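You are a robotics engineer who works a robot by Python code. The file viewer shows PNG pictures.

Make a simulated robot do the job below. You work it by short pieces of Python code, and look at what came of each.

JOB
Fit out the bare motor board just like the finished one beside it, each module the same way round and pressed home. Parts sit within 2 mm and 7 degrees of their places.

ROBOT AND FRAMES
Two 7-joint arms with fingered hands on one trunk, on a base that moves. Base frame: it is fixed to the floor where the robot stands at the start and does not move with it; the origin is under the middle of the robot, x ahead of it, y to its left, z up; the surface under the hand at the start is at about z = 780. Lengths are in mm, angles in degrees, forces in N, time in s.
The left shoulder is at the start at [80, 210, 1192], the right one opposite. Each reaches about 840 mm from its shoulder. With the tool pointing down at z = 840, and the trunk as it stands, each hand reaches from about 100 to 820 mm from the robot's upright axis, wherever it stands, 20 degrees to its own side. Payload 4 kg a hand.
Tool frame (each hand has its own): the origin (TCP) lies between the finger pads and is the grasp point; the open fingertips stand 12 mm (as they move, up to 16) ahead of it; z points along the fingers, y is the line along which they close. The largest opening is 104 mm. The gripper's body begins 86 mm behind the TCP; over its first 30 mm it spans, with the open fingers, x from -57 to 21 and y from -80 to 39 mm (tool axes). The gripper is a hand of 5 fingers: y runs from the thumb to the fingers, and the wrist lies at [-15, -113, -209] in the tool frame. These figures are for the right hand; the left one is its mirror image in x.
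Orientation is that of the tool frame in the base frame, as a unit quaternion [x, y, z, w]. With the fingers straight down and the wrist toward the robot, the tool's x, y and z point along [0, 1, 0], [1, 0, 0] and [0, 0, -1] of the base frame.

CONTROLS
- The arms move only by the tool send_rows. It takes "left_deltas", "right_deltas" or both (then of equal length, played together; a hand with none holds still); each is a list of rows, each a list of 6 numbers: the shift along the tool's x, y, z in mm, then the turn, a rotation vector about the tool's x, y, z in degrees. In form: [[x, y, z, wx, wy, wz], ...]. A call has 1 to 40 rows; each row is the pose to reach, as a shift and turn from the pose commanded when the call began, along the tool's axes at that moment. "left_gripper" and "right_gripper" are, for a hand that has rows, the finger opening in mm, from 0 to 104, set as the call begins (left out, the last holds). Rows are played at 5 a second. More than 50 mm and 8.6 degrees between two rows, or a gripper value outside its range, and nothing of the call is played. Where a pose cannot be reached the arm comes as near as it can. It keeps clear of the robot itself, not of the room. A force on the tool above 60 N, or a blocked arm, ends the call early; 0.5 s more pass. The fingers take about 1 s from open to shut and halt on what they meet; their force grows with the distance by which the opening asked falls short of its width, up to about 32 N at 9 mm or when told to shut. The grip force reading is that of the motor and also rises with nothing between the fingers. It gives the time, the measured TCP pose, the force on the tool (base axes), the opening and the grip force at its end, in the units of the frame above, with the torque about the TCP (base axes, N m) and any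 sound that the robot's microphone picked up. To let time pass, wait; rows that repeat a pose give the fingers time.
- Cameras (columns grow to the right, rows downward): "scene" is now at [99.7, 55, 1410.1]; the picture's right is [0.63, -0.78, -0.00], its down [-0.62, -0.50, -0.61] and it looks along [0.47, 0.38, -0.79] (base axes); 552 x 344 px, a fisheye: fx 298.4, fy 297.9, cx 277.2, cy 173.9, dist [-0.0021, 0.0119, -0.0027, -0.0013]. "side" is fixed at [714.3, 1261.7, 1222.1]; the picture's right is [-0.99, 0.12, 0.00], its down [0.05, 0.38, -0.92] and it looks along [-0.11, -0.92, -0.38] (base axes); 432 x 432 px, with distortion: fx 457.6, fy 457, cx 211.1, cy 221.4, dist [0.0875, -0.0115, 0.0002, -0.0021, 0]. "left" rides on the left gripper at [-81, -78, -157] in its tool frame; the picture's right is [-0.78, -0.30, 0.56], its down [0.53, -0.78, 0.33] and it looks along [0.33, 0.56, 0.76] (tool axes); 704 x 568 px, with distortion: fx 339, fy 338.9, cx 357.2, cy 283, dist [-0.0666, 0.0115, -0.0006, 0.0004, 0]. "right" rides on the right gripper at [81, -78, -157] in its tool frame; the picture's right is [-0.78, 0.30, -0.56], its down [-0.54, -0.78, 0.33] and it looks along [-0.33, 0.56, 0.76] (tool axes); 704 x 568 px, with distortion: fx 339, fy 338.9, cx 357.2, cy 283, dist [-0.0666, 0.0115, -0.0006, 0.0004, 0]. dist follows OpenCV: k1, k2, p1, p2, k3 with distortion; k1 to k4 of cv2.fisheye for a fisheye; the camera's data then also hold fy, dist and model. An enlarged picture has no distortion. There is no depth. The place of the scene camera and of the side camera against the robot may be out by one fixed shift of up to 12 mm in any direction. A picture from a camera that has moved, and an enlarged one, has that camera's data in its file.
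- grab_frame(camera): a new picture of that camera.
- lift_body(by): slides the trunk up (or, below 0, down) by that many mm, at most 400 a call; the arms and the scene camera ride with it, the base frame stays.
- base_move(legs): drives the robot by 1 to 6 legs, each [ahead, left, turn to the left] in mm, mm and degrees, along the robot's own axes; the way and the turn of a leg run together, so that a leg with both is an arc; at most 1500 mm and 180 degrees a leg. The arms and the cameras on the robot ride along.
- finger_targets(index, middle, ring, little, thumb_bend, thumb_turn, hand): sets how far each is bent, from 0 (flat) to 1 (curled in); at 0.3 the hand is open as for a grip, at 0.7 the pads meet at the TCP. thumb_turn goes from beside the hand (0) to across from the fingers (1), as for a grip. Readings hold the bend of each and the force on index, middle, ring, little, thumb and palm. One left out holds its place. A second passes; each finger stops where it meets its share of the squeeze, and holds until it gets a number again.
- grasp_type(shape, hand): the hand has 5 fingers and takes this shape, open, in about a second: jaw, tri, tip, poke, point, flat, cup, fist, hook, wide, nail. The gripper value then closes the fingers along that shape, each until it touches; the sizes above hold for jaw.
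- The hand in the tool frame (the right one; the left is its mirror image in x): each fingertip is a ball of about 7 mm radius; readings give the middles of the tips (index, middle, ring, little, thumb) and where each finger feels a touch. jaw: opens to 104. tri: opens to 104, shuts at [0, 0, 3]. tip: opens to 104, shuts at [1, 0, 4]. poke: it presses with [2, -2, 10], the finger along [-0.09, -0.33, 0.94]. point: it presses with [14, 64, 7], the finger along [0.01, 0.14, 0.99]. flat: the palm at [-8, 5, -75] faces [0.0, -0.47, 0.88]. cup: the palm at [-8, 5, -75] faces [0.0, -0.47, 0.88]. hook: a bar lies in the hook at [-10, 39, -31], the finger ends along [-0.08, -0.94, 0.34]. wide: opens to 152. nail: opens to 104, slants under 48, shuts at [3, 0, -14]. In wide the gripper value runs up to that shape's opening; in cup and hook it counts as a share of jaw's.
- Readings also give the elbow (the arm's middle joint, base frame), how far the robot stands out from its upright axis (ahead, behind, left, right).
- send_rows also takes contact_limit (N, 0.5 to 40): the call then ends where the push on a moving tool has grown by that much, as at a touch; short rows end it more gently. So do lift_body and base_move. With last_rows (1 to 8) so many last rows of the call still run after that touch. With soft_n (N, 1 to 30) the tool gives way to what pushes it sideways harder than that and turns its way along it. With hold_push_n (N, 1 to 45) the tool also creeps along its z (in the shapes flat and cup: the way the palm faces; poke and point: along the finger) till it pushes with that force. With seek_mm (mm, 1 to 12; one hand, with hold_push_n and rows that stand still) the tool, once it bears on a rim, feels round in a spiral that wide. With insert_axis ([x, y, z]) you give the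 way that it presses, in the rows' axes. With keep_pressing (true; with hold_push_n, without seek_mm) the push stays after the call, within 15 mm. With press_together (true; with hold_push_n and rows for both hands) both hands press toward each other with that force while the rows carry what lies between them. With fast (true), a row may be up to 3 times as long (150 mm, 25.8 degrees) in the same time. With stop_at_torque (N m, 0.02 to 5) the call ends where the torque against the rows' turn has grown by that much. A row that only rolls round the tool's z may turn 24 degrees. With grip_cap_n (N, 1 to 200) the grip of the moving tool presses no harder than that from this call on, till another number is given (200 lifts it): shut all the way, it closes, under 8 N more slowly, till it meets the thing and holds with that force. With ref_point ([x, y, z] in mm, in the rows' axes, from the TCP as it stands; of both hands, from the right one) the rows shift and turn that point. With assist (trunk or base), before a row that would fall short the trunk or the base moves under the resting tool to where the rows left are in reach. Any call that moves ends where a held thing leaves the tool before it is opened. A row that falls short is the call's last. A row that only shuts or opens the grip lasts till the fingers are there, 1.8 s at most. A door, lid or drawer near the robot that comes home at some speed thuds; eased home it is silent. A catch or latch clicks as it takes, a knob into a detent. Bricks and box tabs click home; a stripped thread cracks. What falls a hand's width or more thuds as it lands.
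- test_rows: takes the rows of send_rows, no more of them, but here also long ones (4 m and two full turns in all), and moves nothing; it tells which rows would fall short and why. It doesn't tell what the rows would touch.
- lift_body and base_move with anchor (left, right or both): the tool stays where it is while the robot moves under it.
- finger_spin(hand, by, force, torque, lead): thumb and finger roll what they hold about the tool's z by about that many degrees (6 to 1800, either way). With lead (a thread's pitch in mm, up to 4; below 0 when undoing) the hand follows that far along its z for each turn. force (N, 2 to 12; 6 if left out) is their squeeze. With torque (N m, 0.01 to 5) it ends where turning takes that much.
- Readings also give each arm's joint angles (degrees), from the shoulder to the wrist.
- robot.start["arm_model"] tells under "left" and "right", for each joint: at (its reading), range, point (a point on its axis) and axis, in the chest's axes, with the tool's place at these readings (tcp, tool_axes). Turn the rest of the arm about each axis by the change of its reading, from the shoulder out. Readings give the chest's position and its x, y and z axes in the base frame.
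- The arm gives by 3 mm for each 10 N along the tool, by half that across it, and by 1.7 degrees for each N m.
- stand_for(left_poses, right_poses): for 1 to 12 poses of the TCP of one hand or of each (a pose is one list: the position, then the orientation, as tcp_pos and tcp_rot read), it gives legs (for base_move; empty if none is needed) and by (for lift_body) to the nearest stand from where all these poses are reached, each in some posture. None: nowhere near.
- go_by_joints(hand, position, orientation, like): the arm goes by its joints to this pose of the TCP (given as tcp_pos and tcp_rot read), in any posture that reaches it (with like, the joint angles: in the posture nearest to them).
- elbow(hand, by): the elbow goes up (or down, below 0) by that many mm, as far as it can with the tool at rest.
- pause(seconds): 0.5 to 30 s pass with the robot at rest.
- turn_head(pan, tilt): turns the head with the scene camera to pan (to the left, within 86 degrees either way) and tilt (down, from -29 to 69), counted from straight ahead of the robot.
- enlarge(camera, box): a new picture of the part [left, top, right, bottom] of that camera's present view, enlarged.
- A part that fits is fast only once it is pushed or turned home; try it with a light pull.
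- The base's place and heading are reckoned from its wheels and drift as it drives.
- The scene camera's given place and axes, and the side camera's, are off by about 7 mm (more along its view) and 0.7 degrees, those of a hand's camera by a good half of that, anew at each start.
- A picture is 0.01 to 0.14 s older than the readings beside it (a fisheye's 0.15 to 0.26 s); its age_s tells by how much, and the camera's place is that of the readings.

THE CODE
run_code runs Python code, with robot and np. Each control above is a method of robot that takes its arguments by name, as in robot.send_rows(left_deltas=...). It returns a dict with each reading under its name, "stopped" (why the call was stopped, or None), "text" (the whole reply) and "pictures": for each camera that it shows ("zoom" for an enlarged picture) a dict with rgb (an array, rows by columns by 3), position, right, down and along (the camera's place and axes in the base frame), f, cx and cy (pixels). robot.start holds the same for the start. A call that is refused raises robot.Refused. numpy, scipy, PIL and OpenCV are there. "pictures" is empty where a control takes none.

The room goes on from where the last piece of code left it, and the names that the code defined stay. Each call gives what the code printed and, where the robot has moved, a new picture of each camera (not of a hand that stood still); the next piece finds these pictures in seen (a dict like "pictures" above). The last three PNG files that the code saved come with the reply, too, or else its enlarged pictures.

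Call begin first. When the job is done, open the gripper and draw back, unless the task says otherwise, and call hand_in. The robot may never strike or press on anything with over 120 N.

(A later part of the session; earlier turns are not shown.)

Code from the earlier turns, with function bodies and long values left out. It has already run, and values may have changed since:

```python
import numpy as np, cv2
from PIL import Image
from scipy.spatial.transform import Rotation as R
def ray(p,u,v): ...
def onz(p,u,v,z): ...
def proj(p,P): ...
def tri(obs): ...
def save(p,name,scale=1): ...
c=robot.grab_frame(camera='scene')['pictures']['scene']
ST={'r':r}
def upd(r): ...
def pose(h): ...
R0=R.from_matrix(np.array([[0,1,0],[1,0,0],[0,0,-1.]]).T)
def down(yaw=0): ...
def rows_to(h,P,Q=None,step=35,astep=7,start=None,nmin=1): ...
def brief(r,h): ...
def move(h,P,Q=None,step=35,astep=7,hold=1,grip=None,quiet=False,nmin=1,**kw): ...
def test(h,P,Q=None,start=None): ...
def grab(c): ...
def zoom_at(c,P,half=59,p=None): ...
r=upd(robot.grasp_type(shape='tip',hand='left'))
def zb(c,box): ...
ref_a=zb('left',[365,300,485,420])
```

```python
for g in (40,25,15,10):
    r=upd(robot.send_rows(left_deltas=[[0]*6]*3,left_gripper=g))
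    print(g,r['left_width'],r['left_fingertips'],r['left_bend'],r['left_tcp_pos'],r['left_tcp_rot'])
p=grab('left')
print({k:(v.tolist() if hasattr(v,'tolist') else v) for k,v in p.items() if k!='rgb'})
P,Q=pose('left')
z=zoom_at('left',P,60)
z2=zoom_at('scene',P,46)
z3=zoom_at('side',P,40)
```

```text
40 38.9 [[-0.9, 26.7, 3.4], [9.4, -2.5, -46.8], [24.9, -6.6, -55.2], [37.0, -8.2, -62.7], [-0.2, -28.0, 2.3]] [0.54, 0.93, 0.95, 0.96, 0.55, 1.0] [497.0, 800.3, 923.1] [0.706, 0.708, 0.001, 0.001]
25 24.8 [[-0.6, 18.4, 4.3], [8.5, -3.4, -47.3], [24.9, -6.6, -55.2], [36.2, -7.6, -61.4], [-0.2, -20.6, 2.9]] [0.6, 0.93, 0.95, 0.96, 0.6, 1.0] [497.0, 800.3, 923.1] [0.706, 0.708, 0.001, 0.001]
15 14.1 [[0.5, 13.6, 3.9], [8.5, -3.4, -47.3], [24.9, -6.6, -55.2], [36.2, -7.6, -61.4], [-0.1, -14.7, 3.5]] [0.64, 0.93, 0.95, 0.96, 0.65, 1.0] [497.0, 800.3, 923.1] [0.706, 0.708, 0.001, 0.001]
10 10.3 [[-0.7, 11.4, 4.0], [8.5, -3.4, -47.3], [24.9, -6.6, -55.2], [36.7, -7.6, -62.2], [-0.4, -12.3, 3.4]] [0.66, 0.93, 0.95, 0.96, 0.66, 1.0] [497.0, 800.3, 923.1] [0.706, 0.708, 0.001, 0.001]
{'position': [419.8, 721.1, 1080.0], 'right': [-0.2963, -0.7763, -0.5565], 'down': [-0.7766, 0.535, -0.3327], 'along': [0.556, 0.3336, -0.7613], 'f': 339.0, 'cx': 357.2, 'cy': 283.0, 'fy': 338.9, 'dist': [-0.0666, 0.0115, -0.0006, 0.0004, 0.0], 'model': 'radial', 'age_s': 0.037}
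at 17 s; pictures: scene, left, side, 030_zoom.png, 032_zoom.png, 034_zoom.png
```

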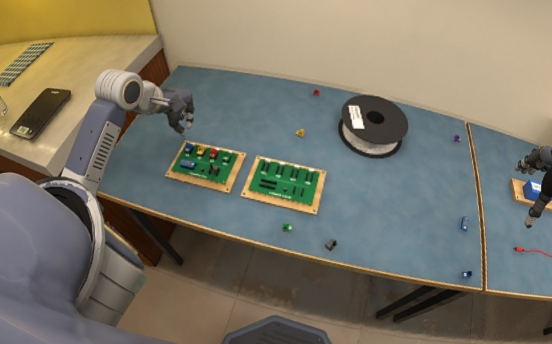

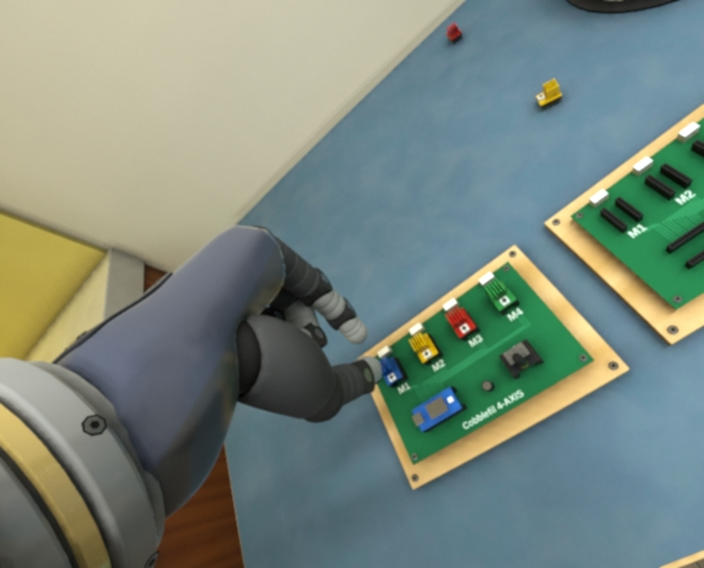

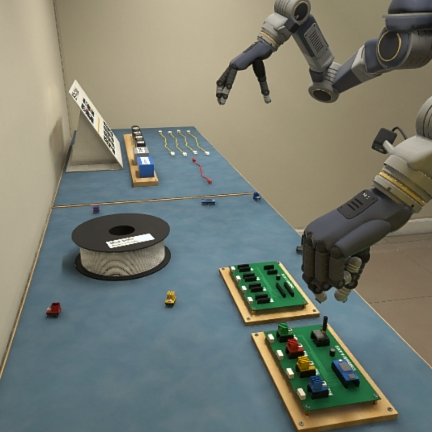

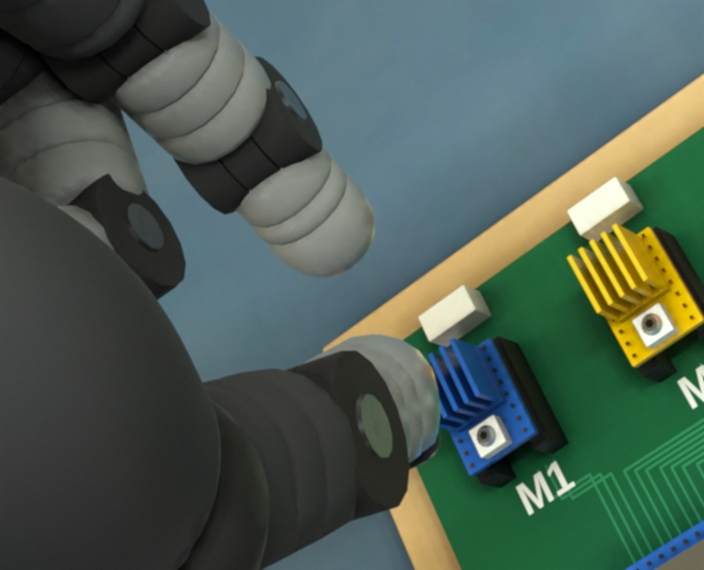

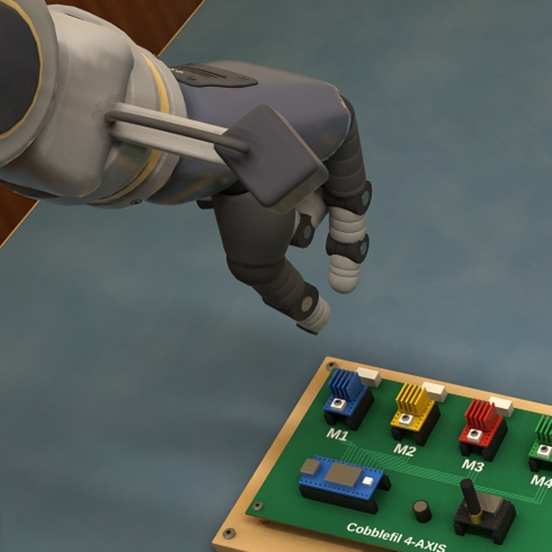

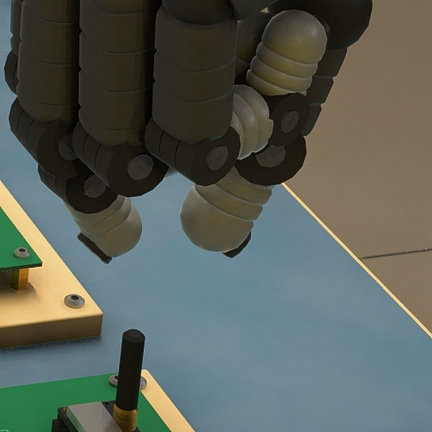

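```python
def rot(yaw=0,pitch=0,roll=0): return R.from_euler('zyx',[yaw,0,0],degrees=True)*R.from_euler('yx',[pitch,roll],degrees=True)*R0
BC=np.array([[455,628,790],[463,445,790],[594,456,790],[579,626,790.]])+[-5,5,0]
def shot(c,pts=BC,m=12):
    p=grab(c); uv=proj(p,pts); H,W=p['rgb'].shape[:2]
    b=[max(0,uv[:,0].min()-m),max(0,uv[:,1].min()-m),min(W,uv[:,0].max()+m),min(H,uv[:,1].max()+m)]
    z=zb(c,b); z['hand']=c; z['tcp']=pose(c) if c in('left','right') else None
    return z
CAL=[]
for P,Q in [([520,640,920],rot(0)),([530,600,900],rot(-30)),([540,590,900],rot(-60)),([540,640,920],rot(-30,0,15)),([550,680,900],rot(0,-15,0)),([520,640,900],rot(25))]:
    t=robot.test_rows(left_deltas=rows_to('left',P,Q))
    if 'every row is in reach' not in t['text']: print('skip',P,t['text']); continue
    r=move('left',P,Q,hold=2); print('   err',np.array(r['left_tcp_pos'])-P, (pose('left')[1]*Q.inv()).as_rotvec(degrees=True), r['chest position'])
    CAL.append(shot('left'))
```

```text
skip [520, 640, 920] left hand would fall short: row 4, 5 (row 4: joint 1, 2 at its end (1 is at the shoulder); short by 12.0 mm and 0.0 degrees; another posture of the arm reaches the last pose; with assist the robot looks for a place from which the rows are in reach)
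left fingertips at the last pose, as now bent (base frame): [[533.0, 638.0, 914.0], [517.0, 648.0, 965.0], [514.0, 664.0, 973.0], [513.0, 675.0, 980.0], [508.0, 639.0, 915.0]]
skip [530, 600, 900] left hand would fall short: row 5, 6 (row 5: joint 1, 2 at its end (1 is at the shoulder); short by 35.0 mm and 5.0 degrees; another posture of the arm reaches the last pose; with assist the robot looks for a place from which the rows are in reach)
left fingertips at the last pose, as now bent (base frame): [[541.0, 592.0, 894.0], [532.0, 609.0, 945.0], [538.0, 624.0, 953.0], [542.0, 634.0, 960.0], [520.0, 606.0, 895.0]]
skip [540, 590, 900] left hand would fall short: row 6, 7, 8, 9 (row 6: joint 1, 2 at its end (1 is at the shoulder); short by 19.0 mm and 5.0 degrees; another posture of the arm reaches the last pose; with assist the robot looks for a place from which the rows are in reach)
left fingertips at the last pose, as now bent (base frame): [[546.0, 578.0, 894.0], [547.0, 597.0, 945.0], [559.0, 608.0, 953.0], [568.0, 614.0, 960.0], [534.0, 600.0, 895.0]]
skip [540, 640, 920] left hand would fall short: row 4, 5 (row 4: joint 1, 2 at its end (1 is at the shoulder); short by 22.0 mm and 4.0 degrees; another posture of the arm reaches the last pose; with assist the robot looks for a place from which the rows are in reach)
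left fingertips at the last pose, as now bent (base frame): [[552.0, 633.0, 913.0], [536.0, 638.0, 965.0], [540.0, 651.0, 977.0], [544.0, 659.0, 987.0], [530.0, 646.0, 915.0]]
left t 18.7 pos [552.5 679.5 902.5] ypr [ -0.42 -14.78  -0.05] F [0.0, -0.2, -0.7] w 10.5 gf 0.0 stop None
   err [ 2.5 -0.5  2.5] [ 0.05  0.22 -0.4 ] [30.8, 397.2, 1191.8]
skip [520, 640, 900] left hand would fall short: row 2, 3, 4, 5 (row 2: joint 1 at its end (1 is at the shoulder); short by 9.0 mm and 5.0 degrees; another posture of the arm reaches the last pose; with assist the robot looks for a place from which the rows are in reach)
left fingertips at the last pose, as now bent (base frame): [[530.0, 644.0, 891.0], [511.0, 646.0, 942.0], [502.0, 659.0, 950.0], [496.0, 670.0, 957.0], [507.0, 634.0, 892.0]]
at 19 s; pictures: scene, left, side, 043_zoom.png
```

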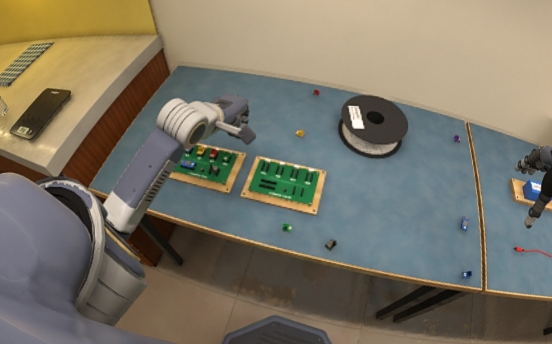

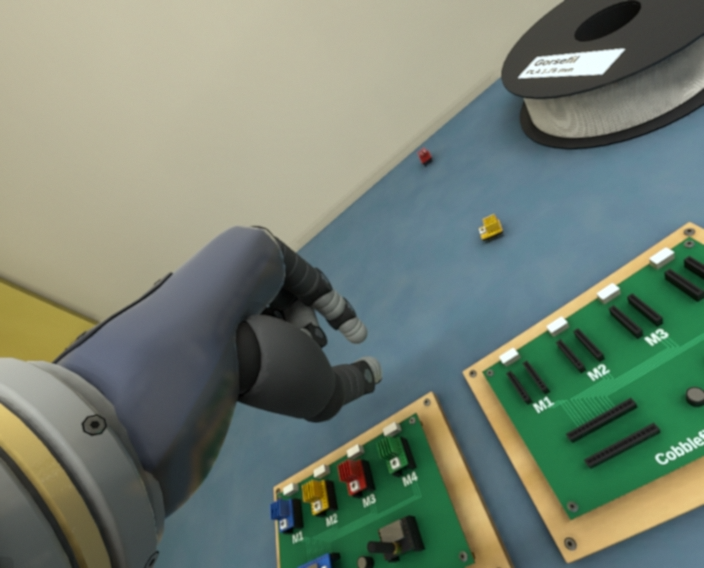

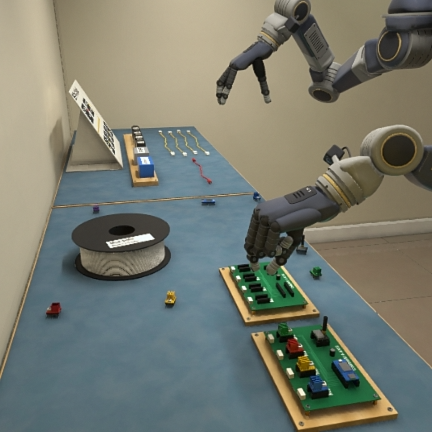

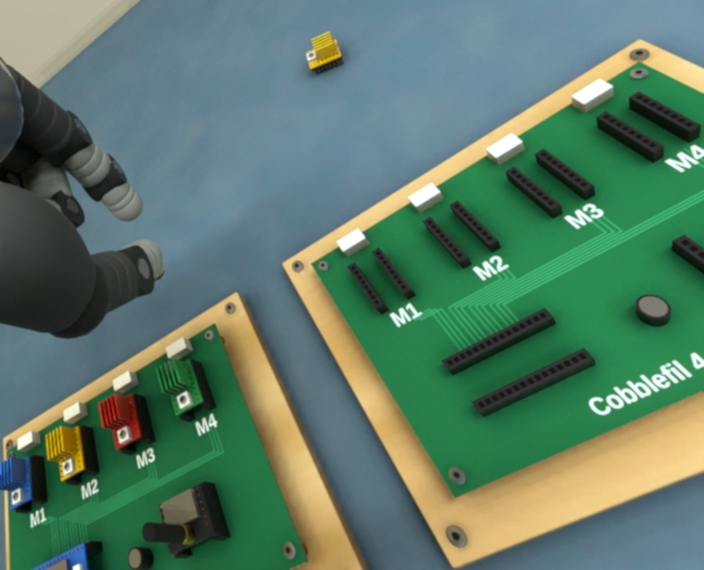

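```python
from scipy.optimize import least_squares
import time
AM=robot.start['arm_model']
def rodr(a,t):
    K=np.array([[0,-a[2],a[1]],[a[2],0,-a[0]],[-a[1],a[0],0]]); return np.eye(3)+np.sin(t)*K+(1-np.cos(t))*K@K
AMn={h:dict(ax=[np.array(a)/np.linalg.norm(a) for a in AM[h]['axis']],pt=np.array(AM[h]['point']),at=np.array(AM[h]['at']),rg=np.array(AM[h]['range']),tcp=np.array(AM[h]['tcp']),T=R.from_matrix(np.array(AM[h]['tool_axes']).T).as_matrix()) for h in AM}
def fk(h,q,jac=False):
    m=AMn[h]; Rm=np.eye(3); t=np.zeros(3); pts=[];axs=[]
    for i in range(7):
        pts.append(Rm@m['pt'][i]+t); axs.append(Rm@m['ax'][i])
        Ri=rodr(m['ax'][i],np.radians(q[i]-m['at'][i])); ti=m['pt'][i]-Ri@m['pt'][i]
        t=Rm@ti+t; Rm=Rm@Ri
    p=Rm@m['tcp']+t
    if jac:
        axs=np.array(axs);pts=np.array(pts)
        return p,Rm@m['T'],np.vstack([np.cross(axs,p-pts).T,axs.T]),pts
    return p,Rm@m['T']
def chest():
    r=ST['r']; return np.array(r['chest position']),np.array(r['chest axes']).T
def ik(h,P,Q,q0,ch=None,it=60):
    c,A=chest() if ch is None else ch
    Pc=A.T@(np.array(P,float)-c); Rc=A.T@Q.as_matrix(); m=AMn[h]; q=np.array(q0,float)
    mid=m['rg'].mean(1); hw=(m['rg'][:,1]-m['rg'][:,0])/2
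    for k in range(it):
        p,Rm,J,pts=fk(h,q,True)
        e=np.r_[(Pc-p)/200,cv2.Rodrigues(Rc@Rm.T)[0].ravel()]; J=J.copy(); J[:3]/=200
        Ji=J.T@np.linalg.inv(J@J.T+1e-3*np.eye(6))
        x=(q-mid)/hw; g=-0.4*x**7*(k<it-10)
        dq=Ji@e+(np.eye(7)-np.linalg.pinv(J)@J)@g
        n=np.abs(dq).max(); dq*=min(1,0.3/max(n,1e-9))
        q=np.clip(q+np.degrees(dq),m['rg'][:,0],m['rg'][:,1])
    p,Rm,J,pts=fk(h,q,True)
    err=np.linalg.norm(Pc-p)+200*np.linalg.norm(cv2.Rodrigues(Rc@Rm.T)[0])
    marg=np.minimum(q-m['rg'][:,0],m['rg'][:,1]-q).min()
    return q,err,marg,A@pts[3]+c
for h in('left','right'):
    c,A=chest(); print(A@fk(h,ST['r'][h+'_joint angles'])[0]+c,pose(h)[0])
print(ST['r']['left_joint angles'])
t0=time.time()
for h,q0 in(('left',[70,50,-50,100,60,-70,0]),('right',[30,50,-50,100,60,-70,0]),('right',[72,72,-55,117,65,-98,29])):
    print(h)
    for yaw in range(-135,136,30):
        q,e,mg,el=ik(h,[550,540,825],rot(yaw),q0); print(yaw,q.round(),round(e,1),round(mg),el.round())
print(time.time()-t0)
```

```text
[551.96 678.83 901.67] [552.5 679.5 902.5]
[ 466.38   91.77 1066.59] [ 467.8   92.5 1065.6]
[-104.1, -37.7, 100.8, 108.7, 25.3, -61.5, 17.7]
left
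-135 [  19.   71.  -85.   37.  108.  -95. -119.] 0.0 20 [ 368.  721. 1093.]
-105 [ 33.  63. -78.  55.  99. -82. -89.] 0.0 33 [ 320.  769. 1054.]
-75 [ 43.  54. -74.  73.  81. -70. -57.] 0.0 45 [ 266.  786. 1009.]
-45 [ 49.  43. -73.  88.  54. -65. -21.] 0.0 50 [223. 772. 969.]
-15 [ 47.  35. -73.  96.  24. -69.  18.] 0.0 46 [207. 745. 944.]
15 [ 35.  33. -69.  95.   2. -83.  52.] 0.0 32 [223. 713. 935.]
45 [  8.  29. -41.  87. -17. -99.  72.] 0.0 16 [237. 639. 922.]
75 [ -36.   35.   19.   72.  -49. -103.   82.] 0.0 12 [233. 511. 936.]
105 [-48.  59.  66.  54. -87. -98. 103.] 0.0 17 [ 265.  410. 1029.]
135 [ -36.   71.   85.   36. -102. -104.  134.] 0.0 11 [ 326.  426. 1094.]
right
-135 [ -66.   81.  -80.    2.   78. -105. -172.] 328.2 0 [ 247.  451. 1142.]
-105 [-51.  98. -14.   2.  -3. -93. 151.] 416.3 0 [ 302.  418. 1216.]
-75 [-54.  86. -27.   2.  -3. -87. 127.] 259.5 0 [ 290.  426. 1155.]
-45 [-41.  62. -35.  30.  -5. -95. 103.] 0.0 20 [ 310.  349. 1034.]
-15 [-26.  53. -51.  54.   2. -87.  81.] 0.0 28 [ 326.  277. 1002.]
15 [-12.  50. -60.  66.  13. -72.  54.] 0.0 43 [334. 220. 993.]
45 [ -4.  51. -63.  67.  34. -59.  17.] 0.0 56 [340. 186. 997.]
75 [ -3.  56. -62.  56.  65. -57. -29.] 0.0 54 [ 356.  186. 1018.]
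105 [-12.  64. -57.  33.  85. -70. -73.] 0.0 31 [ 374.  230. 1052.]
135 [ -33.   79.  -52.    2.   89.  -88. -119.] 139.9 0 [ 363.  336. 1124.]
right
-135 [-62.  95. -50.   2.  44. -99. 160.] 482.1 0 [ 263.  447. 1204.]
-105 [-65.  88. -58.   2.  41. -95. 138.] 405.2 0 [ 251.  452. 1170.]
-75 [-57.  79. -64.   2.  36. -92. 123.] 164.5 0 [ 285.  423. 1125.]
-45 [-35.  70. -78.  30.  35. -93. 113.] 0.0 22 [ 351.  334. 1086.]
-15 [-20.  65. -80.  54.  27. -84.  93.] 0.0 31 [ 371.  263. 1062.]
15 [ -8.  59. -78.  66.  25. -69.  64.] 0.0 46 [ 367.  206. 1036.]
45 [ -0.  58. -76.  67.  42. -54.  24.] 0.0 61 [ 363.  172. 1030.]
75 [ -1.  61. -72.  56.  72. -53. -27.] 0.0 54 [ 370.  175. 1040.]
105 [-12.  66. -62.  33.  90. -69. -73.] 0.0 31 [ 378.  227. 1059.]
135 [ -33.   79.  -57.    2.   93.  -88. -119.] 141.5 0 [ 363.  337. 1123.]
1.5685343742370605
at 19 s; pictures: none, as the robot has not moved
```

```python
r=move('left',[540,740,1020],rot(-15))
print(r['left_joint angles'])
Pt=[540,680,1020];Qt=rot(-30)
q,e,mg,el=ik('left',Pt,Qt,[60,50,-70,100,50,-70,0]); print(q,e,mg,el)
q0=np.array(r['left_joint angles']);c,A=chest()
for s in np.linspace(0,1,11):
    p,Rm,J,pts=fk('left',q0+(q-q0)*s,True); print((A@p+c).round(),(A@pts[3]+c).round(),(A@pts[5]+c).round())
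```

```text
left t 19.9 pos [543.9 725.  981.4] ypr [-10.5   -4.51  -0.58] F [0.6, 0.3, -0.5] w 10.5 gf 0.0 stop None
[-106.7, -66.0, 108.7, 102.2, 61.5, -70.7, 9.6]
[ 66.7   77.22 -69.91  96.01  82.05 -74.    -5.38] 8.038873388460929e-14 40.300088451922235 [ 203.42  883.14 1118.75]
[543. 724. 983.] [ 165.  874. 1064.] [ 418.  761. 1182.]
[440. 714. 841.] [  83.  842. 1005.] [ 374.  788. 1058.]
[365. 624. 772.] [ 30. 779. 957.] [330. 758. 966.]
[353. 505. 780.] [ 19. 702. 920.] [320. 694. 923.]
[393. 413. 848.] [ 51. 635. 898.] [350. 632. 932.]
[452. 370. 946.] [115. 598. 891.] [401. 600. 985.]
[ 499.  371. 1038.] [191. 604. 903.] [ 445.  602. 1063.]
[ 529.  399. 1096.] [254. 653. 933.] [ 468.  625. 1142.]
[ 550.  452. 1106.] [282. 732. 981.] [ 471.  656. 1202.]
[ 562.  543. 1074.] [ 264.  818. 1044.] [ 465.  693. 1231.]
[ 540.  680. 1020.] [ 203.  883. 1119.] [ 449.  750. 1229.]
at 20 s; pictures: scene, left, side
```

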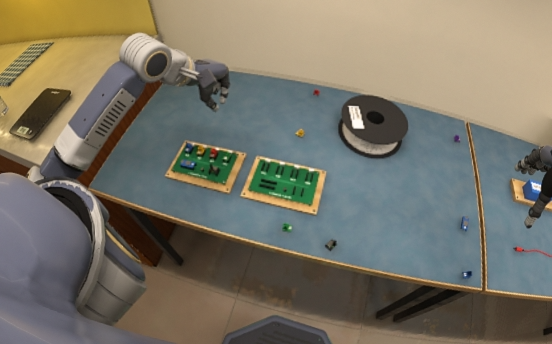

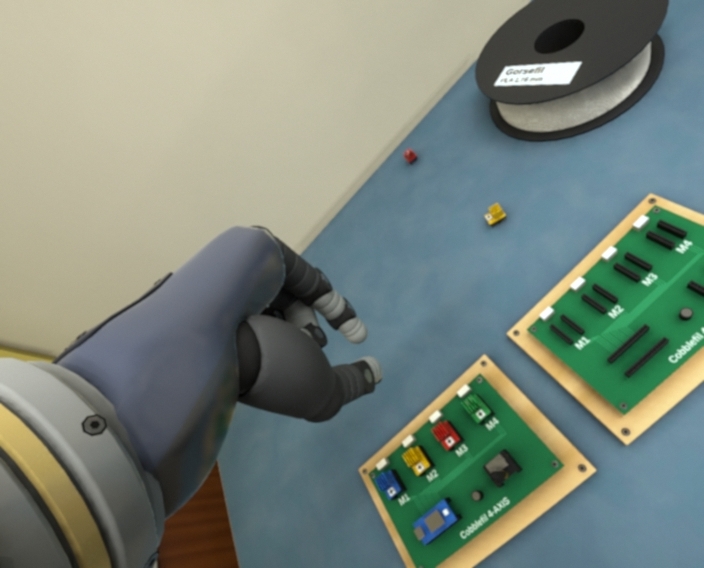

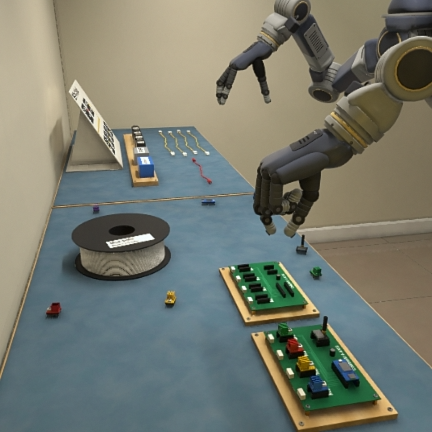

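```python
r=upd(robot.lift_body(by=250)); brief(r,'left')
Pt=[540,660,1200];Qt=rot(-30)
q,e,mg,el=ik('left',Pt,Qt,[60,50,-70,100,50,-70,0]); print(q,e,mg,el)
try:
    r=upd(robot.go_by_joints(hand='left',position=Pt,orientation=Qt.as_quat().tolist(),like=q.tolist())); print(r['text'])
except robot.Refused as ex: print('refused',ex)
```

```text
left t 23.4 pos [ 546.1  723.8 1232.1] ypr [-10.49  -4.68  -0.43] F [-0.2, 0.2, 0.9] w 10.5 gf 0.1 stop None
[ 65.93  64.2  -73.57  98.12  69.27 -71.43  -6.09] 4.930982292108147e-13 41.06740743964819 [ 198.5   860.84 1307.44]
refused it found no way there; nothing moved
at 23 s; pictures: scene, right, left, side
```

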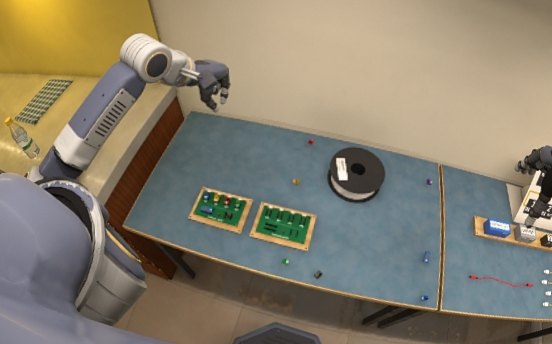

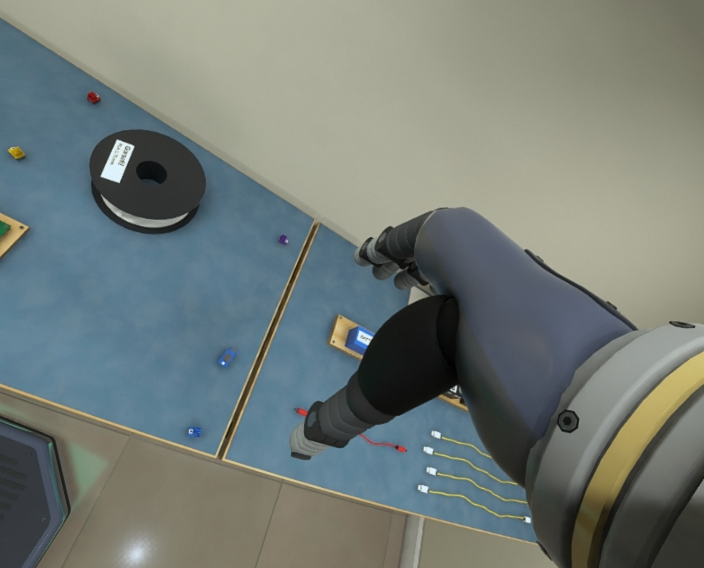

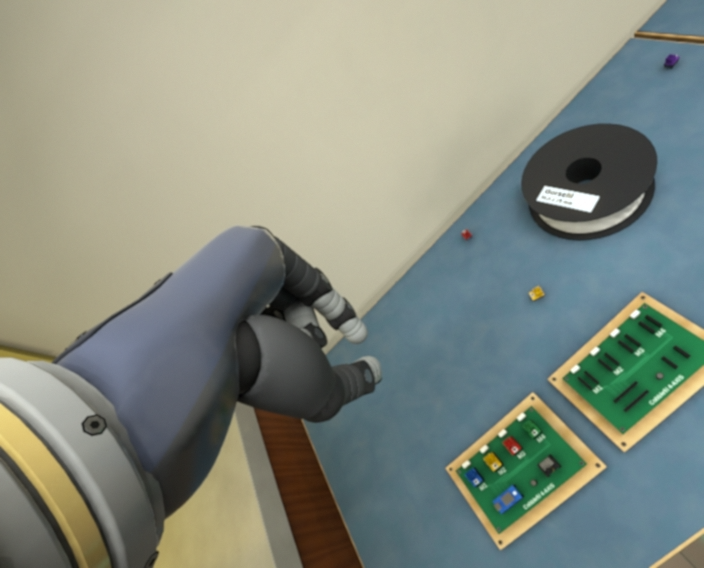

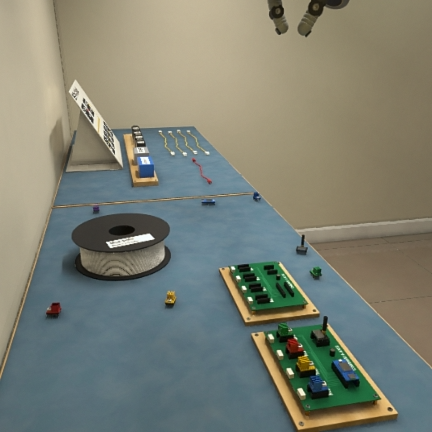

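```python
def gojq(h,q):
    c,A=chest(); p,Rm=fk(h,q); P=A@p+c; Q=R.from_matrix(A@Rm)
    try:
        r=upd(robot.go_by_joints(hand=h,position=P.tolist(),orientation=Q.as_quat().tolist(),like=[float(x) for x in q])); brief(r,h); print('  ',r[h+'_joint angles'],np.round(q)); return True
    except robot.Refused as ex: print('refused',ex,P); return False
q0=np.array(ST['r']['left_joint angles']); qT=q.copy()
for s in (0.2,0.4,0.6,0.8,1.0):
    if not gojq('left',q0+(qT-q0)*s): break
```

```text
left t 25.2 pos [ 360.1  644.1 1015.1] ypr [  5.46  20.93 -28.92] F [-0.5, 0.8, -0.2] w 10.5 gf 0.1 stop None
   [-71.6, -39.4, 72.1, 101.7, 62.4, -71.2, 6.5] [-72. -40.  72. 101.  63. -70.   7.]
left t 27.7 pos [ 365.3  433.5 1055.1] ypr [  3.25  20.25 -58.54] F [-0.1, 0.9, -0.4] w 10.5 gf 0.0 stop None
   [-39.4, -14.6, 37.1, 100.9, 65.1, -70.5, 3.9] [-38. -14.  35. 101.  65. -71.   4.]
left t 29.4 pos [ 477.3  365.3 1215.3] ypr [-21.32  11.19 -61.22] F [-1.1, 0.0, 0.6] w 10.5 gf 0.0 stop None
   [-3.0, 11.7, -1.0, 100.4, 65.9, -70.9, 0.7] [ -3.  12.  -1. 100.  66. -71.   0.]
left t 31.3 pos [ 547.8  440.3 1280.9] ypr [-38.66  -1.71 -38.18] F [-0.5, -0.3, 1.0] w 10.5 gf 0.0 stop None
   [32.0, 38.3, -37.9, 99.4, 67.8, -70.9, -2.3] [ 31.  38. -37.  99.  68. -71.  -3.]
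left t 33.6 pos [ 538.6  659.6 1200.7] ypr [-29.84   0.1   -0.06] F [-0.3, 0.3, 0.1] w 10.5 gf 0.0 stop None
   [65.6, 63.5, -72.4, 98.6, 68.6, -72.6, -5.8] [ 66.  64. -74.  98.  69. -71.  -6.]
at 34 s; pictures: scene, left, side
```

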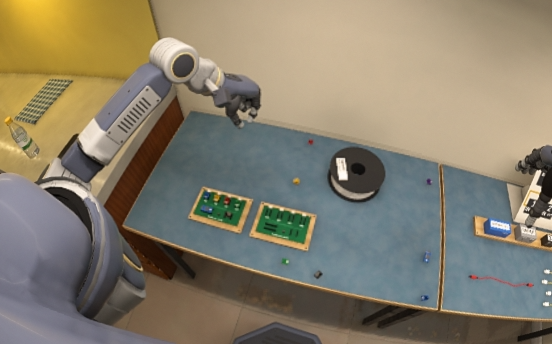

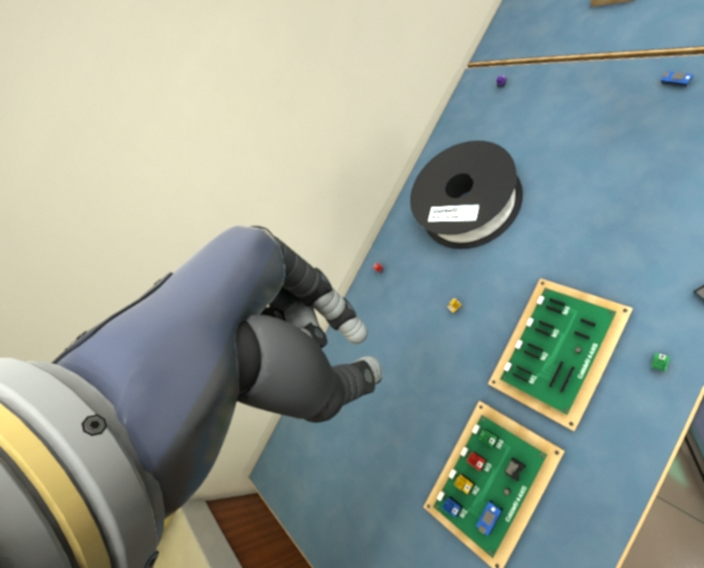

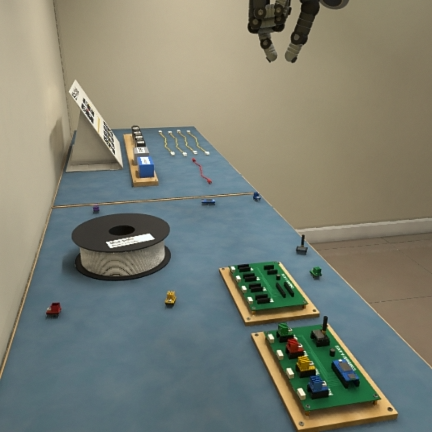

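```python
r=upd(robot.lift_body(by=-250)); brief(r,'left')
def safe_move(h,P,Q,**kw):
    t=robot.test_rows(**{h+'_deltas':rows_to(h,P,Q)})
    if 'every row is in reach' not in t['text']: print('SKIP',P,t['text'][:300]); return None
    return move(h,P,Q,**kw)
CAL=[]
for P,Q in [([520,600,920],rot(0)),([520,580,890],rot(-30)),([520,560,900],rot(-60)),([500,530,900],rot(-95)),([510,560,900],rot(-60,15,0)),([510,590,900],rot(-45,0,20)),([530,600,900],rot(-30,-15,0)),([510,590,880],rot(0,0,-15)),([530,600,900],rot(25))]:
    r=safe_move('left',P,Q,hold=2)
    if r is None: continue
    print('   err',np.array(r['left_tcp_pos'])-P, (pose('left')[1]*Q.inv()).as_rotvec(degrees=True), r['chest position'],r['left_joint angles'])
    CAL.append(shot('left'))
```

```text
left t 37.3 pos [540.2 658.1 950.9] ypr [-29.84   0.1   -0.06] F [-0.1, 0.2, 1.5] w 10.5 gf 0.1 stop None
left t 39.4 pos [519.2 601.9 917.5] ypr [ 0.08 -0.08  0.24] F [-0.2, 0.2, 0.1] w 10.5 gf 0.1 stop None
   err [-0.8  1.9 -2.5] [ 0.24 -0.08  0.08] [31.5, 396.2, 1191.8] [57.8, 56.0, -81.7, 111.6, 33.8, -81.8, 43.2]
left t 41.1 pos [519.8 580.  890.6] ypr [-30.25   0.1   -0.06] F [0.2, 0.8, -0.5] w 10.5 gf 0.0 stop None
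   err [-0.2  0.   0.6] [-0.06  0.1  -0.25] [31.4, 396.3, 1191.1] [61.7, 57.7, -85.2, 104.3, 54.6, -64.8, 7.8]
left t 42.6 pos [520.1 558.7 900.8] ypr [-59.87   0.11  -0.03] F [0.2, -0.9, -0.4] w 10.5 gf 0.1 stop None
   err [ 0.1 -1.3  0.8] [-0.03  0.11  0.13] [30.9, 396.6, 1193.6] [55.9, 62.5, -81.3, 93.8, 80.1, -66.4, -29.1]
left t 44.3 pos [498.9 529.1 898.8] ypr [-95.16  -0.11  -0.12] F [-0.1, 0.9, -0.4] w 10.5 gf 0.1 stop None
   err [-1.1 -0.9 -1.2] [-0.12 -0.11 -0.16] [31.1, 396.4, 1193.5] [45.4, 65.5, -78.9, 82.5, 97.0, -79.6, -63.9]
left t 46.2 pos [512.3 560.5 901. ] ypr [-60.8    7.32  12.96] F [0.4, 0.3, 0.1] w 10.5 gf 0.0 stop None
   err [2.3 0.5 1. ] [-0.1  -0.12  0.03] [31.0, 396.6, 1193.6] [46.7, 71.4, -84.1, 91.1, 78.2, -74.7, -18.7]
left t 47.7 pos [509.2 590.8 897.6] ypr [-43.39 -14.17  14.55] F [-0.4, 0.8, -0.4] w 10.5 gf 0.0 stop None
   err [-0.8  0.8 -2.4] [ 0.16 -0.12 -0.2 ] [32.1, 397.3, 1191.7] [65.4, 62.7, -94.5, 113.8, 43.0, -60.1, -0.4]
left t 48.9 pos [529.3 599.6 900.6] ypr [-30.43 -12.79  -7.55] F [-0.2, -0.5, 0.1] w 10.5 gf 0.0 stop None
   err [-0.7 -0.4  0.6] [-0.01  0.21  0.41] [30.4, 397.4, 1193.4] [76.1, 53.9, -91.5, 107.7, 56.2, -47.2, -1.5]
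left t 50.5 pos [509.3 590.3 880.5] ypr [ -0.17  -0.06 -14.87] F [0.5, 0.3, 0.1] w 10.5 gf 0.1 stop None
   err [-0.7  0.3  0.5] [ 0.13 -0.1  -0.15] [31.3, 397.1, 1192.3] [70.5, 46.2, -86.1, 109.5, 40.3, -67.3, 36.2]
left t 52.0 pos [531.6 600.7 901.6] ypr [25.42  0.06 -0.1 ] F [0.0, 0.3, 0.2] w 10.5 gf 0.1 stop None
   err [1.6 0.7 1.6] [-0.1   0.06  0.42] [31.4, 397.1, 1192.7] [46.0, 52.1, -79.1, 106.3, 19.0, -96.2, 67.6]
at 52 s; pictures: scene, right, left, side, 085_zoom.png, 089_zoom.png, 093_zoom.png
```

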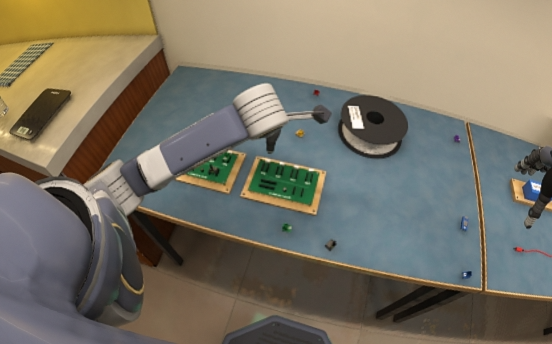

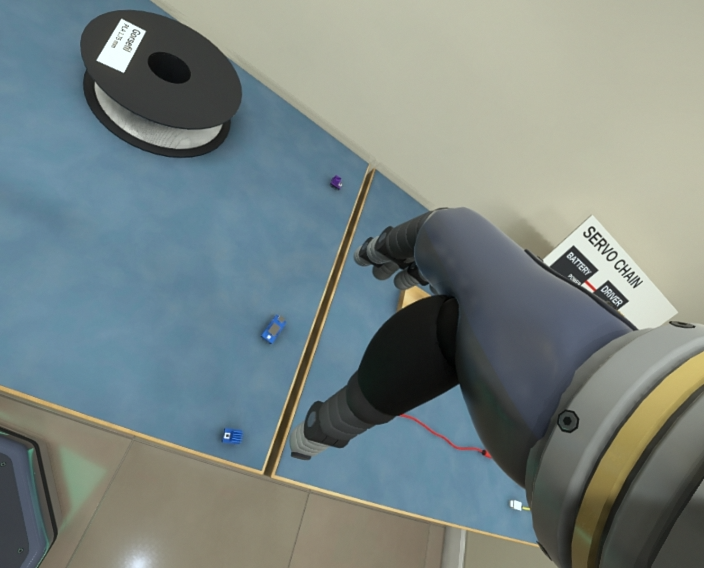

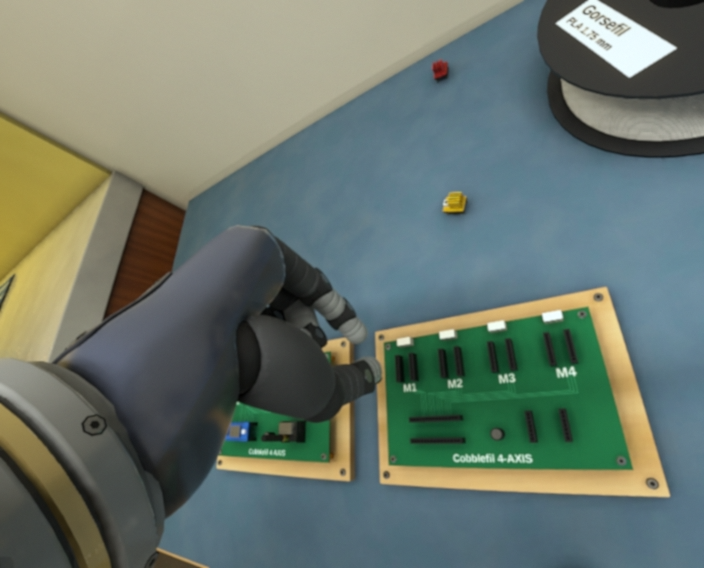

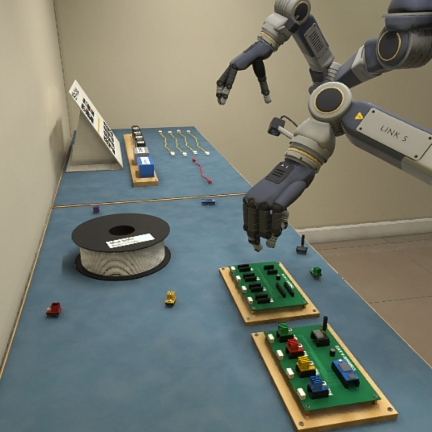

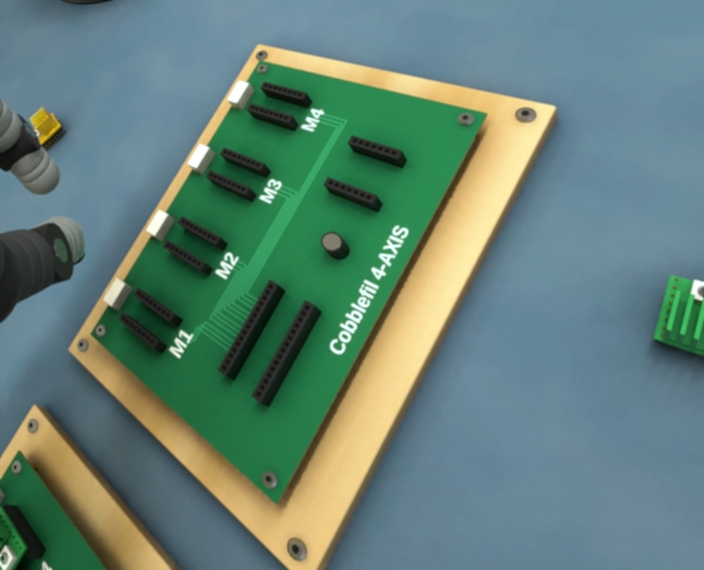

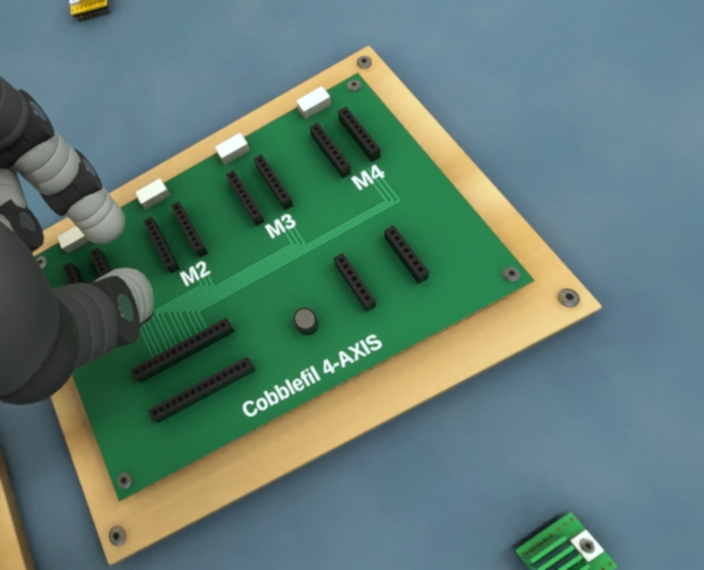

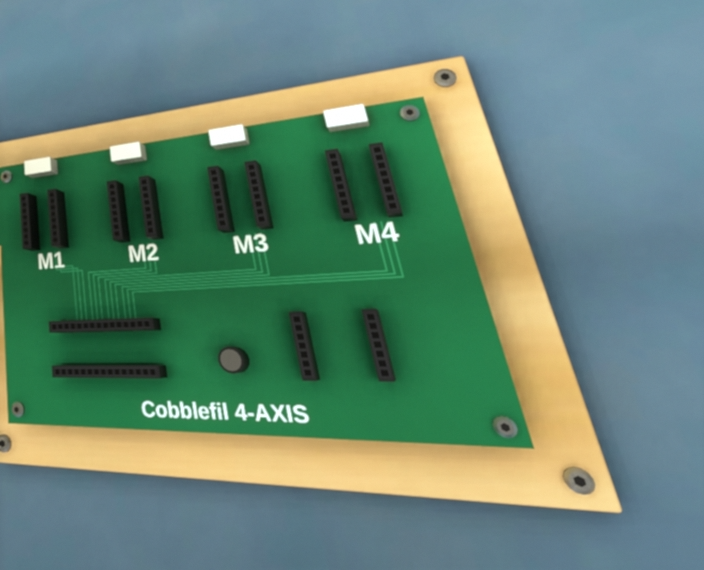

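```python
def ortho(p,C,size,res,yaw=0):
    # top view: up=+x rotated by yaw, right=-y rotated by yaw
    w,h=int(size[0]*res),int(size[1]*res)
    up=np.array([np.cos(np.radians(yaw)),np.sin(np.radians(yaw)),0]); rt=np.array([up[1],-up[0],0])
    jj,ii=np.meshgrid((np.arange(w)-(w-1)/2)/res,(np.arange(h)-(h-1)/2)/res)
    P=np.array(C,float)+jj[...,None]*rt-ii[...,None]*up
    if p.get('dist') is None:
        D=P-p['position']; zc=D@p['along']; uv=np.stack([p['f']*(D@p['right'])/zc+p['cx'],p['f']*(D@p['down'])/zc+p['cy']],-1)
    else: uv=proj(p,P.reshape(-1,3)).reshape(h,w,2)
    im=cv2.remap(p['rgb'],uv[...,0].astype('f4'),uv[...,1].astype('f4'),cv2.INTER_CUBIC)
    f=lambda u,v: np.array(C,float)+(u-(w-1)/2)/res*rt-(v-(h-1)/2)/res*up
    return im,f
ims=[ortho(p,[515,545,797],(200,150),2)[0] for p in CAL]
Image.fromarray(np.vstack([np.hstack(ims[i:i+3]) for i in(0,3,6)])).save('a.png')
im,f=ortho(CAL[2],[515,545,797],(200,150),5); Image.fromarray(im).save('b.png')
```

```text
at 52 s; pictures: a.png, b.png
```

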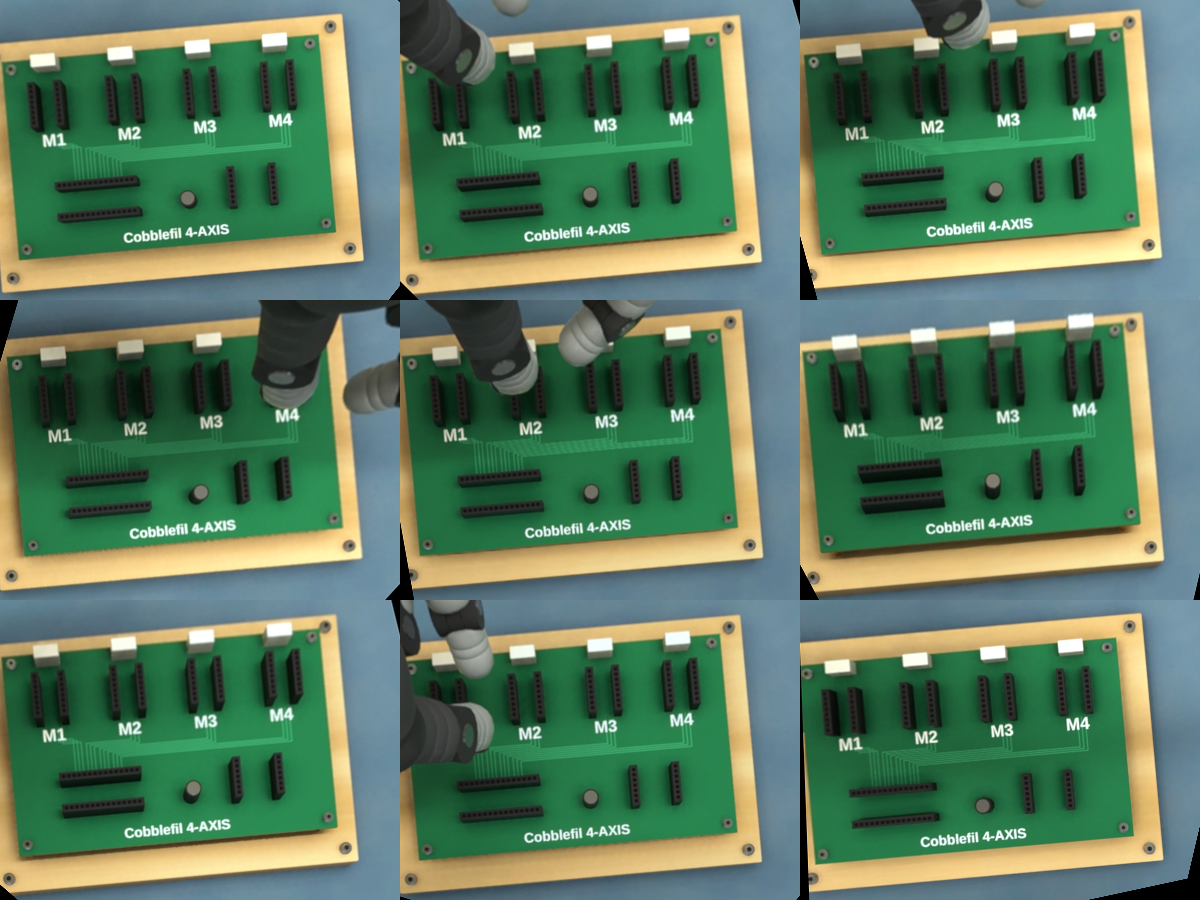

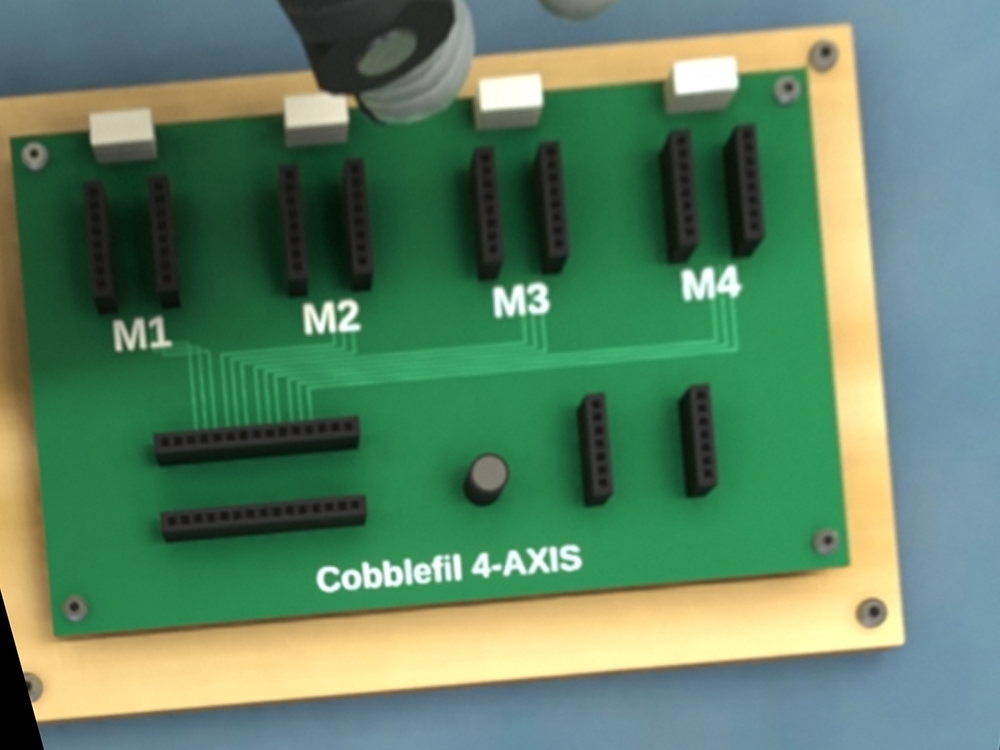

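```python
def gray(im): return cv2.cvtColor(im,cv2.COLOR_RGB2GRAY).astype('f4')
FE=dict(M1=((142,334),(7,4)),M2=((332,317),(7,4)),M3=((521,301),(7,4)),M4=((711,285),(7,4)),Cob=((355,578),(9,4)),AX=((545,560),(9,4)),
 s1=((35,155),(3.4,3.4)),s2=((787,89),(3.4,3.4)),s3=((825,541),(3.4,3.4)),s4=((75,607),(3.4,3.4)),w2=((823,54),(4,4)),w3=((872,612),(4,4)))
RES=8
F0={k:f(*v[0]) for k,v in FE.items()}
TPL={k:gray(ortho(CAL[2],F0[k],(2*FE[k][1][0],2*FE[k][1][1]),RES)[0]) for k in FE}
def match(p,k,X,search=7,yaw=0,thr=0.8):
    hw,hh=FE[k][1]
    im,ff=ortho(p,X,(2*hw+2*search,2*hh+2*search),RES,yaw)
    T=TPL[k]; m=cv2.matchTemplate(gray(im),T,cv2.TM_CCOEFF_NORMED)
    _,s,_,(x,y)=cv2.minMaxLoc(m)
    if s<thr or x in(0,m.shape[1]-1) or y in(0,m.shape[0]-1): return None
    dx=0.5*(m[y,x-1]-m[y,x+1])/(m[y,x-1]-2*m[y,x]+m[y,x+1]); dy=0.5*(m[y-1,x]-m[y+1,x])/(m[y-1,x]-2*m[y,x]+m[y+1,x])
    Pw=ff(x+dx+(T.shape[1]-1)/2,y+dy+(T.shape[0]-1)/2)
    return proj(p,Pw)[0],s
def camM(p):
    M=np.array([p['right'],p['down'],p['along']]).T
    U,_,Vt=np.linalg.svd(M); return U@Vt
def corr(p,x):
    M=camM(p); q=dict(p); M2=M@R.from_rotvec(x[3:6],degrees=True).as_matrix()
    q['position']=np.array(p['position'])+M@x[:3]; q['right'],q['down'],q['along']=M2.T
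    return q
def pj(p,X):
    D=np.atleast_2d(X)-p['position']; zc=D@p['along']; return np.stack([p['f']*(D@p['right'])/zc+p['cx'],p['f']*(D@p['down'])/zc+p['cy']],-1)
keys=list(FE)
OBS=[]
for i,p in enumerate(CAL):
    o={k:match(p,k,F0[k]) for k in keys}; o={k:v[0] for k,v in o.items() if v is not None}; OBS.append(o); print(i,list(o))
def bundle(CAL,OBS,sp=0.3,sr=0.08):
    n=len(CAL); hands=['left','right']
    def un(x): return {'left':x[:6],'right':x[6:12]},x[12:12+3*len(keys)].reshape(-1,3),x[12+3*len(keys):].reshape(n,6)
    def res(x):
        he,X,dv=un(x); out=[]
        for p,o,d in zip(CAL,OBS,dv):
            q=corr(p,he[p['hand']]+d); idx=[keys.index(k) for k in o]
            out.append(((pj(q,X[idx])-np.array(list(o.values())))/0.4).ravel())
        out.append((dv/np.array([sp]*3+[sr]*3)).ravel()); out.append(x[:12]/np.array(([4]*3+[.5]*3)*2))
        return np.concatenate(out)
    x0=np.r_[np.zeros(12),np.array([F0[k] for k in keys]).ravel(),np.zeros(6*n)]
    s=least_squares(res,x0,loss='soft_l1'); he,X,dv=un(s.x)
    cov=np.linalg.inv(s.jac.T@s.jac); sd=np.sqrt(np.diag(cov))
    rr=res(s.x)[:-(6*n+12)]*0.4
    print('rms px',rr.std(),np.abs(rr).max()); print(he); print('sd',sd[:15]); print(dv)
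    return he,dict(zip(keys,X))
HE,FX=bundle(CAL,OBS)
for k in keys: print(k,FX[k])
```

```text
0 ['M1', 'M2', 'M3', 'M4', 'Cob', 'AX', 's1', 's2', 's3', 's4', 'w2', 'w3']
1 ['M1', 'M2', 'M3', 'M4', 'Cob', 'AX', 's1', 's2', 's3', 's4', 'w2', 'w3']
2 ['M1', 'M2', 'M3', 'M4', 'Cob', 'AX', 's1', 's2', 's3', 's4', 'w2', 'w3']
3 ['M1', 'M2', 'M3', 'M4', 'Cob', 'AX', 's1', 's3', 's4', 'w3']
4 ['M1', 'M2', 'M3', 'M4', 'Cob', 'AX', 's1', 's2', 's3', 's4', 'w2', 'w3']
5 ['M1', 'M2', 'M3', 'M4', 'Cob', 'AX', 's2', 's3', 's4', 'w2', 'w3']
6 ['M1', 'M2', 'M3', 'M4', 'Cob', 'AX', 's1', 's2', 's3', 's4', 'w2', 'w3']
7 ['M2', 'M3', 'M4', 'Cob', 'AX', 's2', 's3', 's4', 'w2', 'w3']
8 ['M1', 'M2', 'M3', 'M4', 'Cob', 'AX', 's2', 's3', 's4', 'w2', 'w3']
rms px 0.0734769504671492 0.2814559704718249
{'left': array([ 0.76, -0.01,  0.81,  0.16,  0.18,  0.01]), 'right': array([ 0.,  0., -0.,  0., -0.,  0.])}
sd [0.69 0.78 1.69 0.15 0.13 0.23 4.   4.   4.   0.5  0.5  0.5  0.48 0.46 1.49]
[[-0.39  0.04 -0.26 -0.03 -0.06  0.01]
 [-0.6  -0.24  0.09  0.09 -0.07  0.1 ]
 [ 0.31  0.01 -0.05 -0.03  0.06 -0.06]
 [-0.08  0.08  0.12 -0.01 -0.04  0.  ]
 [ 0.15  0.06  0.22  0.    0.03 -0.01]
 [ 0.05  0.29 -0.06 -0.08  0.02  0.02]
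 [ 0.14 -0.28 -0.23  0.11  0.06 -0.02]
 [-0.04 -0.01  0.33 -0.   -0.06 -0.02]
 [ 0.11 -0.   -0.12 -0.    0.07  0.  ]]
M1 [518.3  614.43 803.46]
M2 [521.48 577.61 803.6 ]
M3 [524.47 541.   803.72]
M4 [527.48 504.22 803.82]
Cob [470.93 573.22 803.67]
AX [474.34 536.41 803.79]
s1 [552.28 634.87 804.52]
s2 [564.3  490.11 805.49]
s3 [477.4  482.9  805.72]
s4 [465.04 627.22 805.14]
w2 [578.4  478.49 794.04]
w3 [466.2  468.8  794.26]
at 52 s; pictures: none, as the robot has not moved
```

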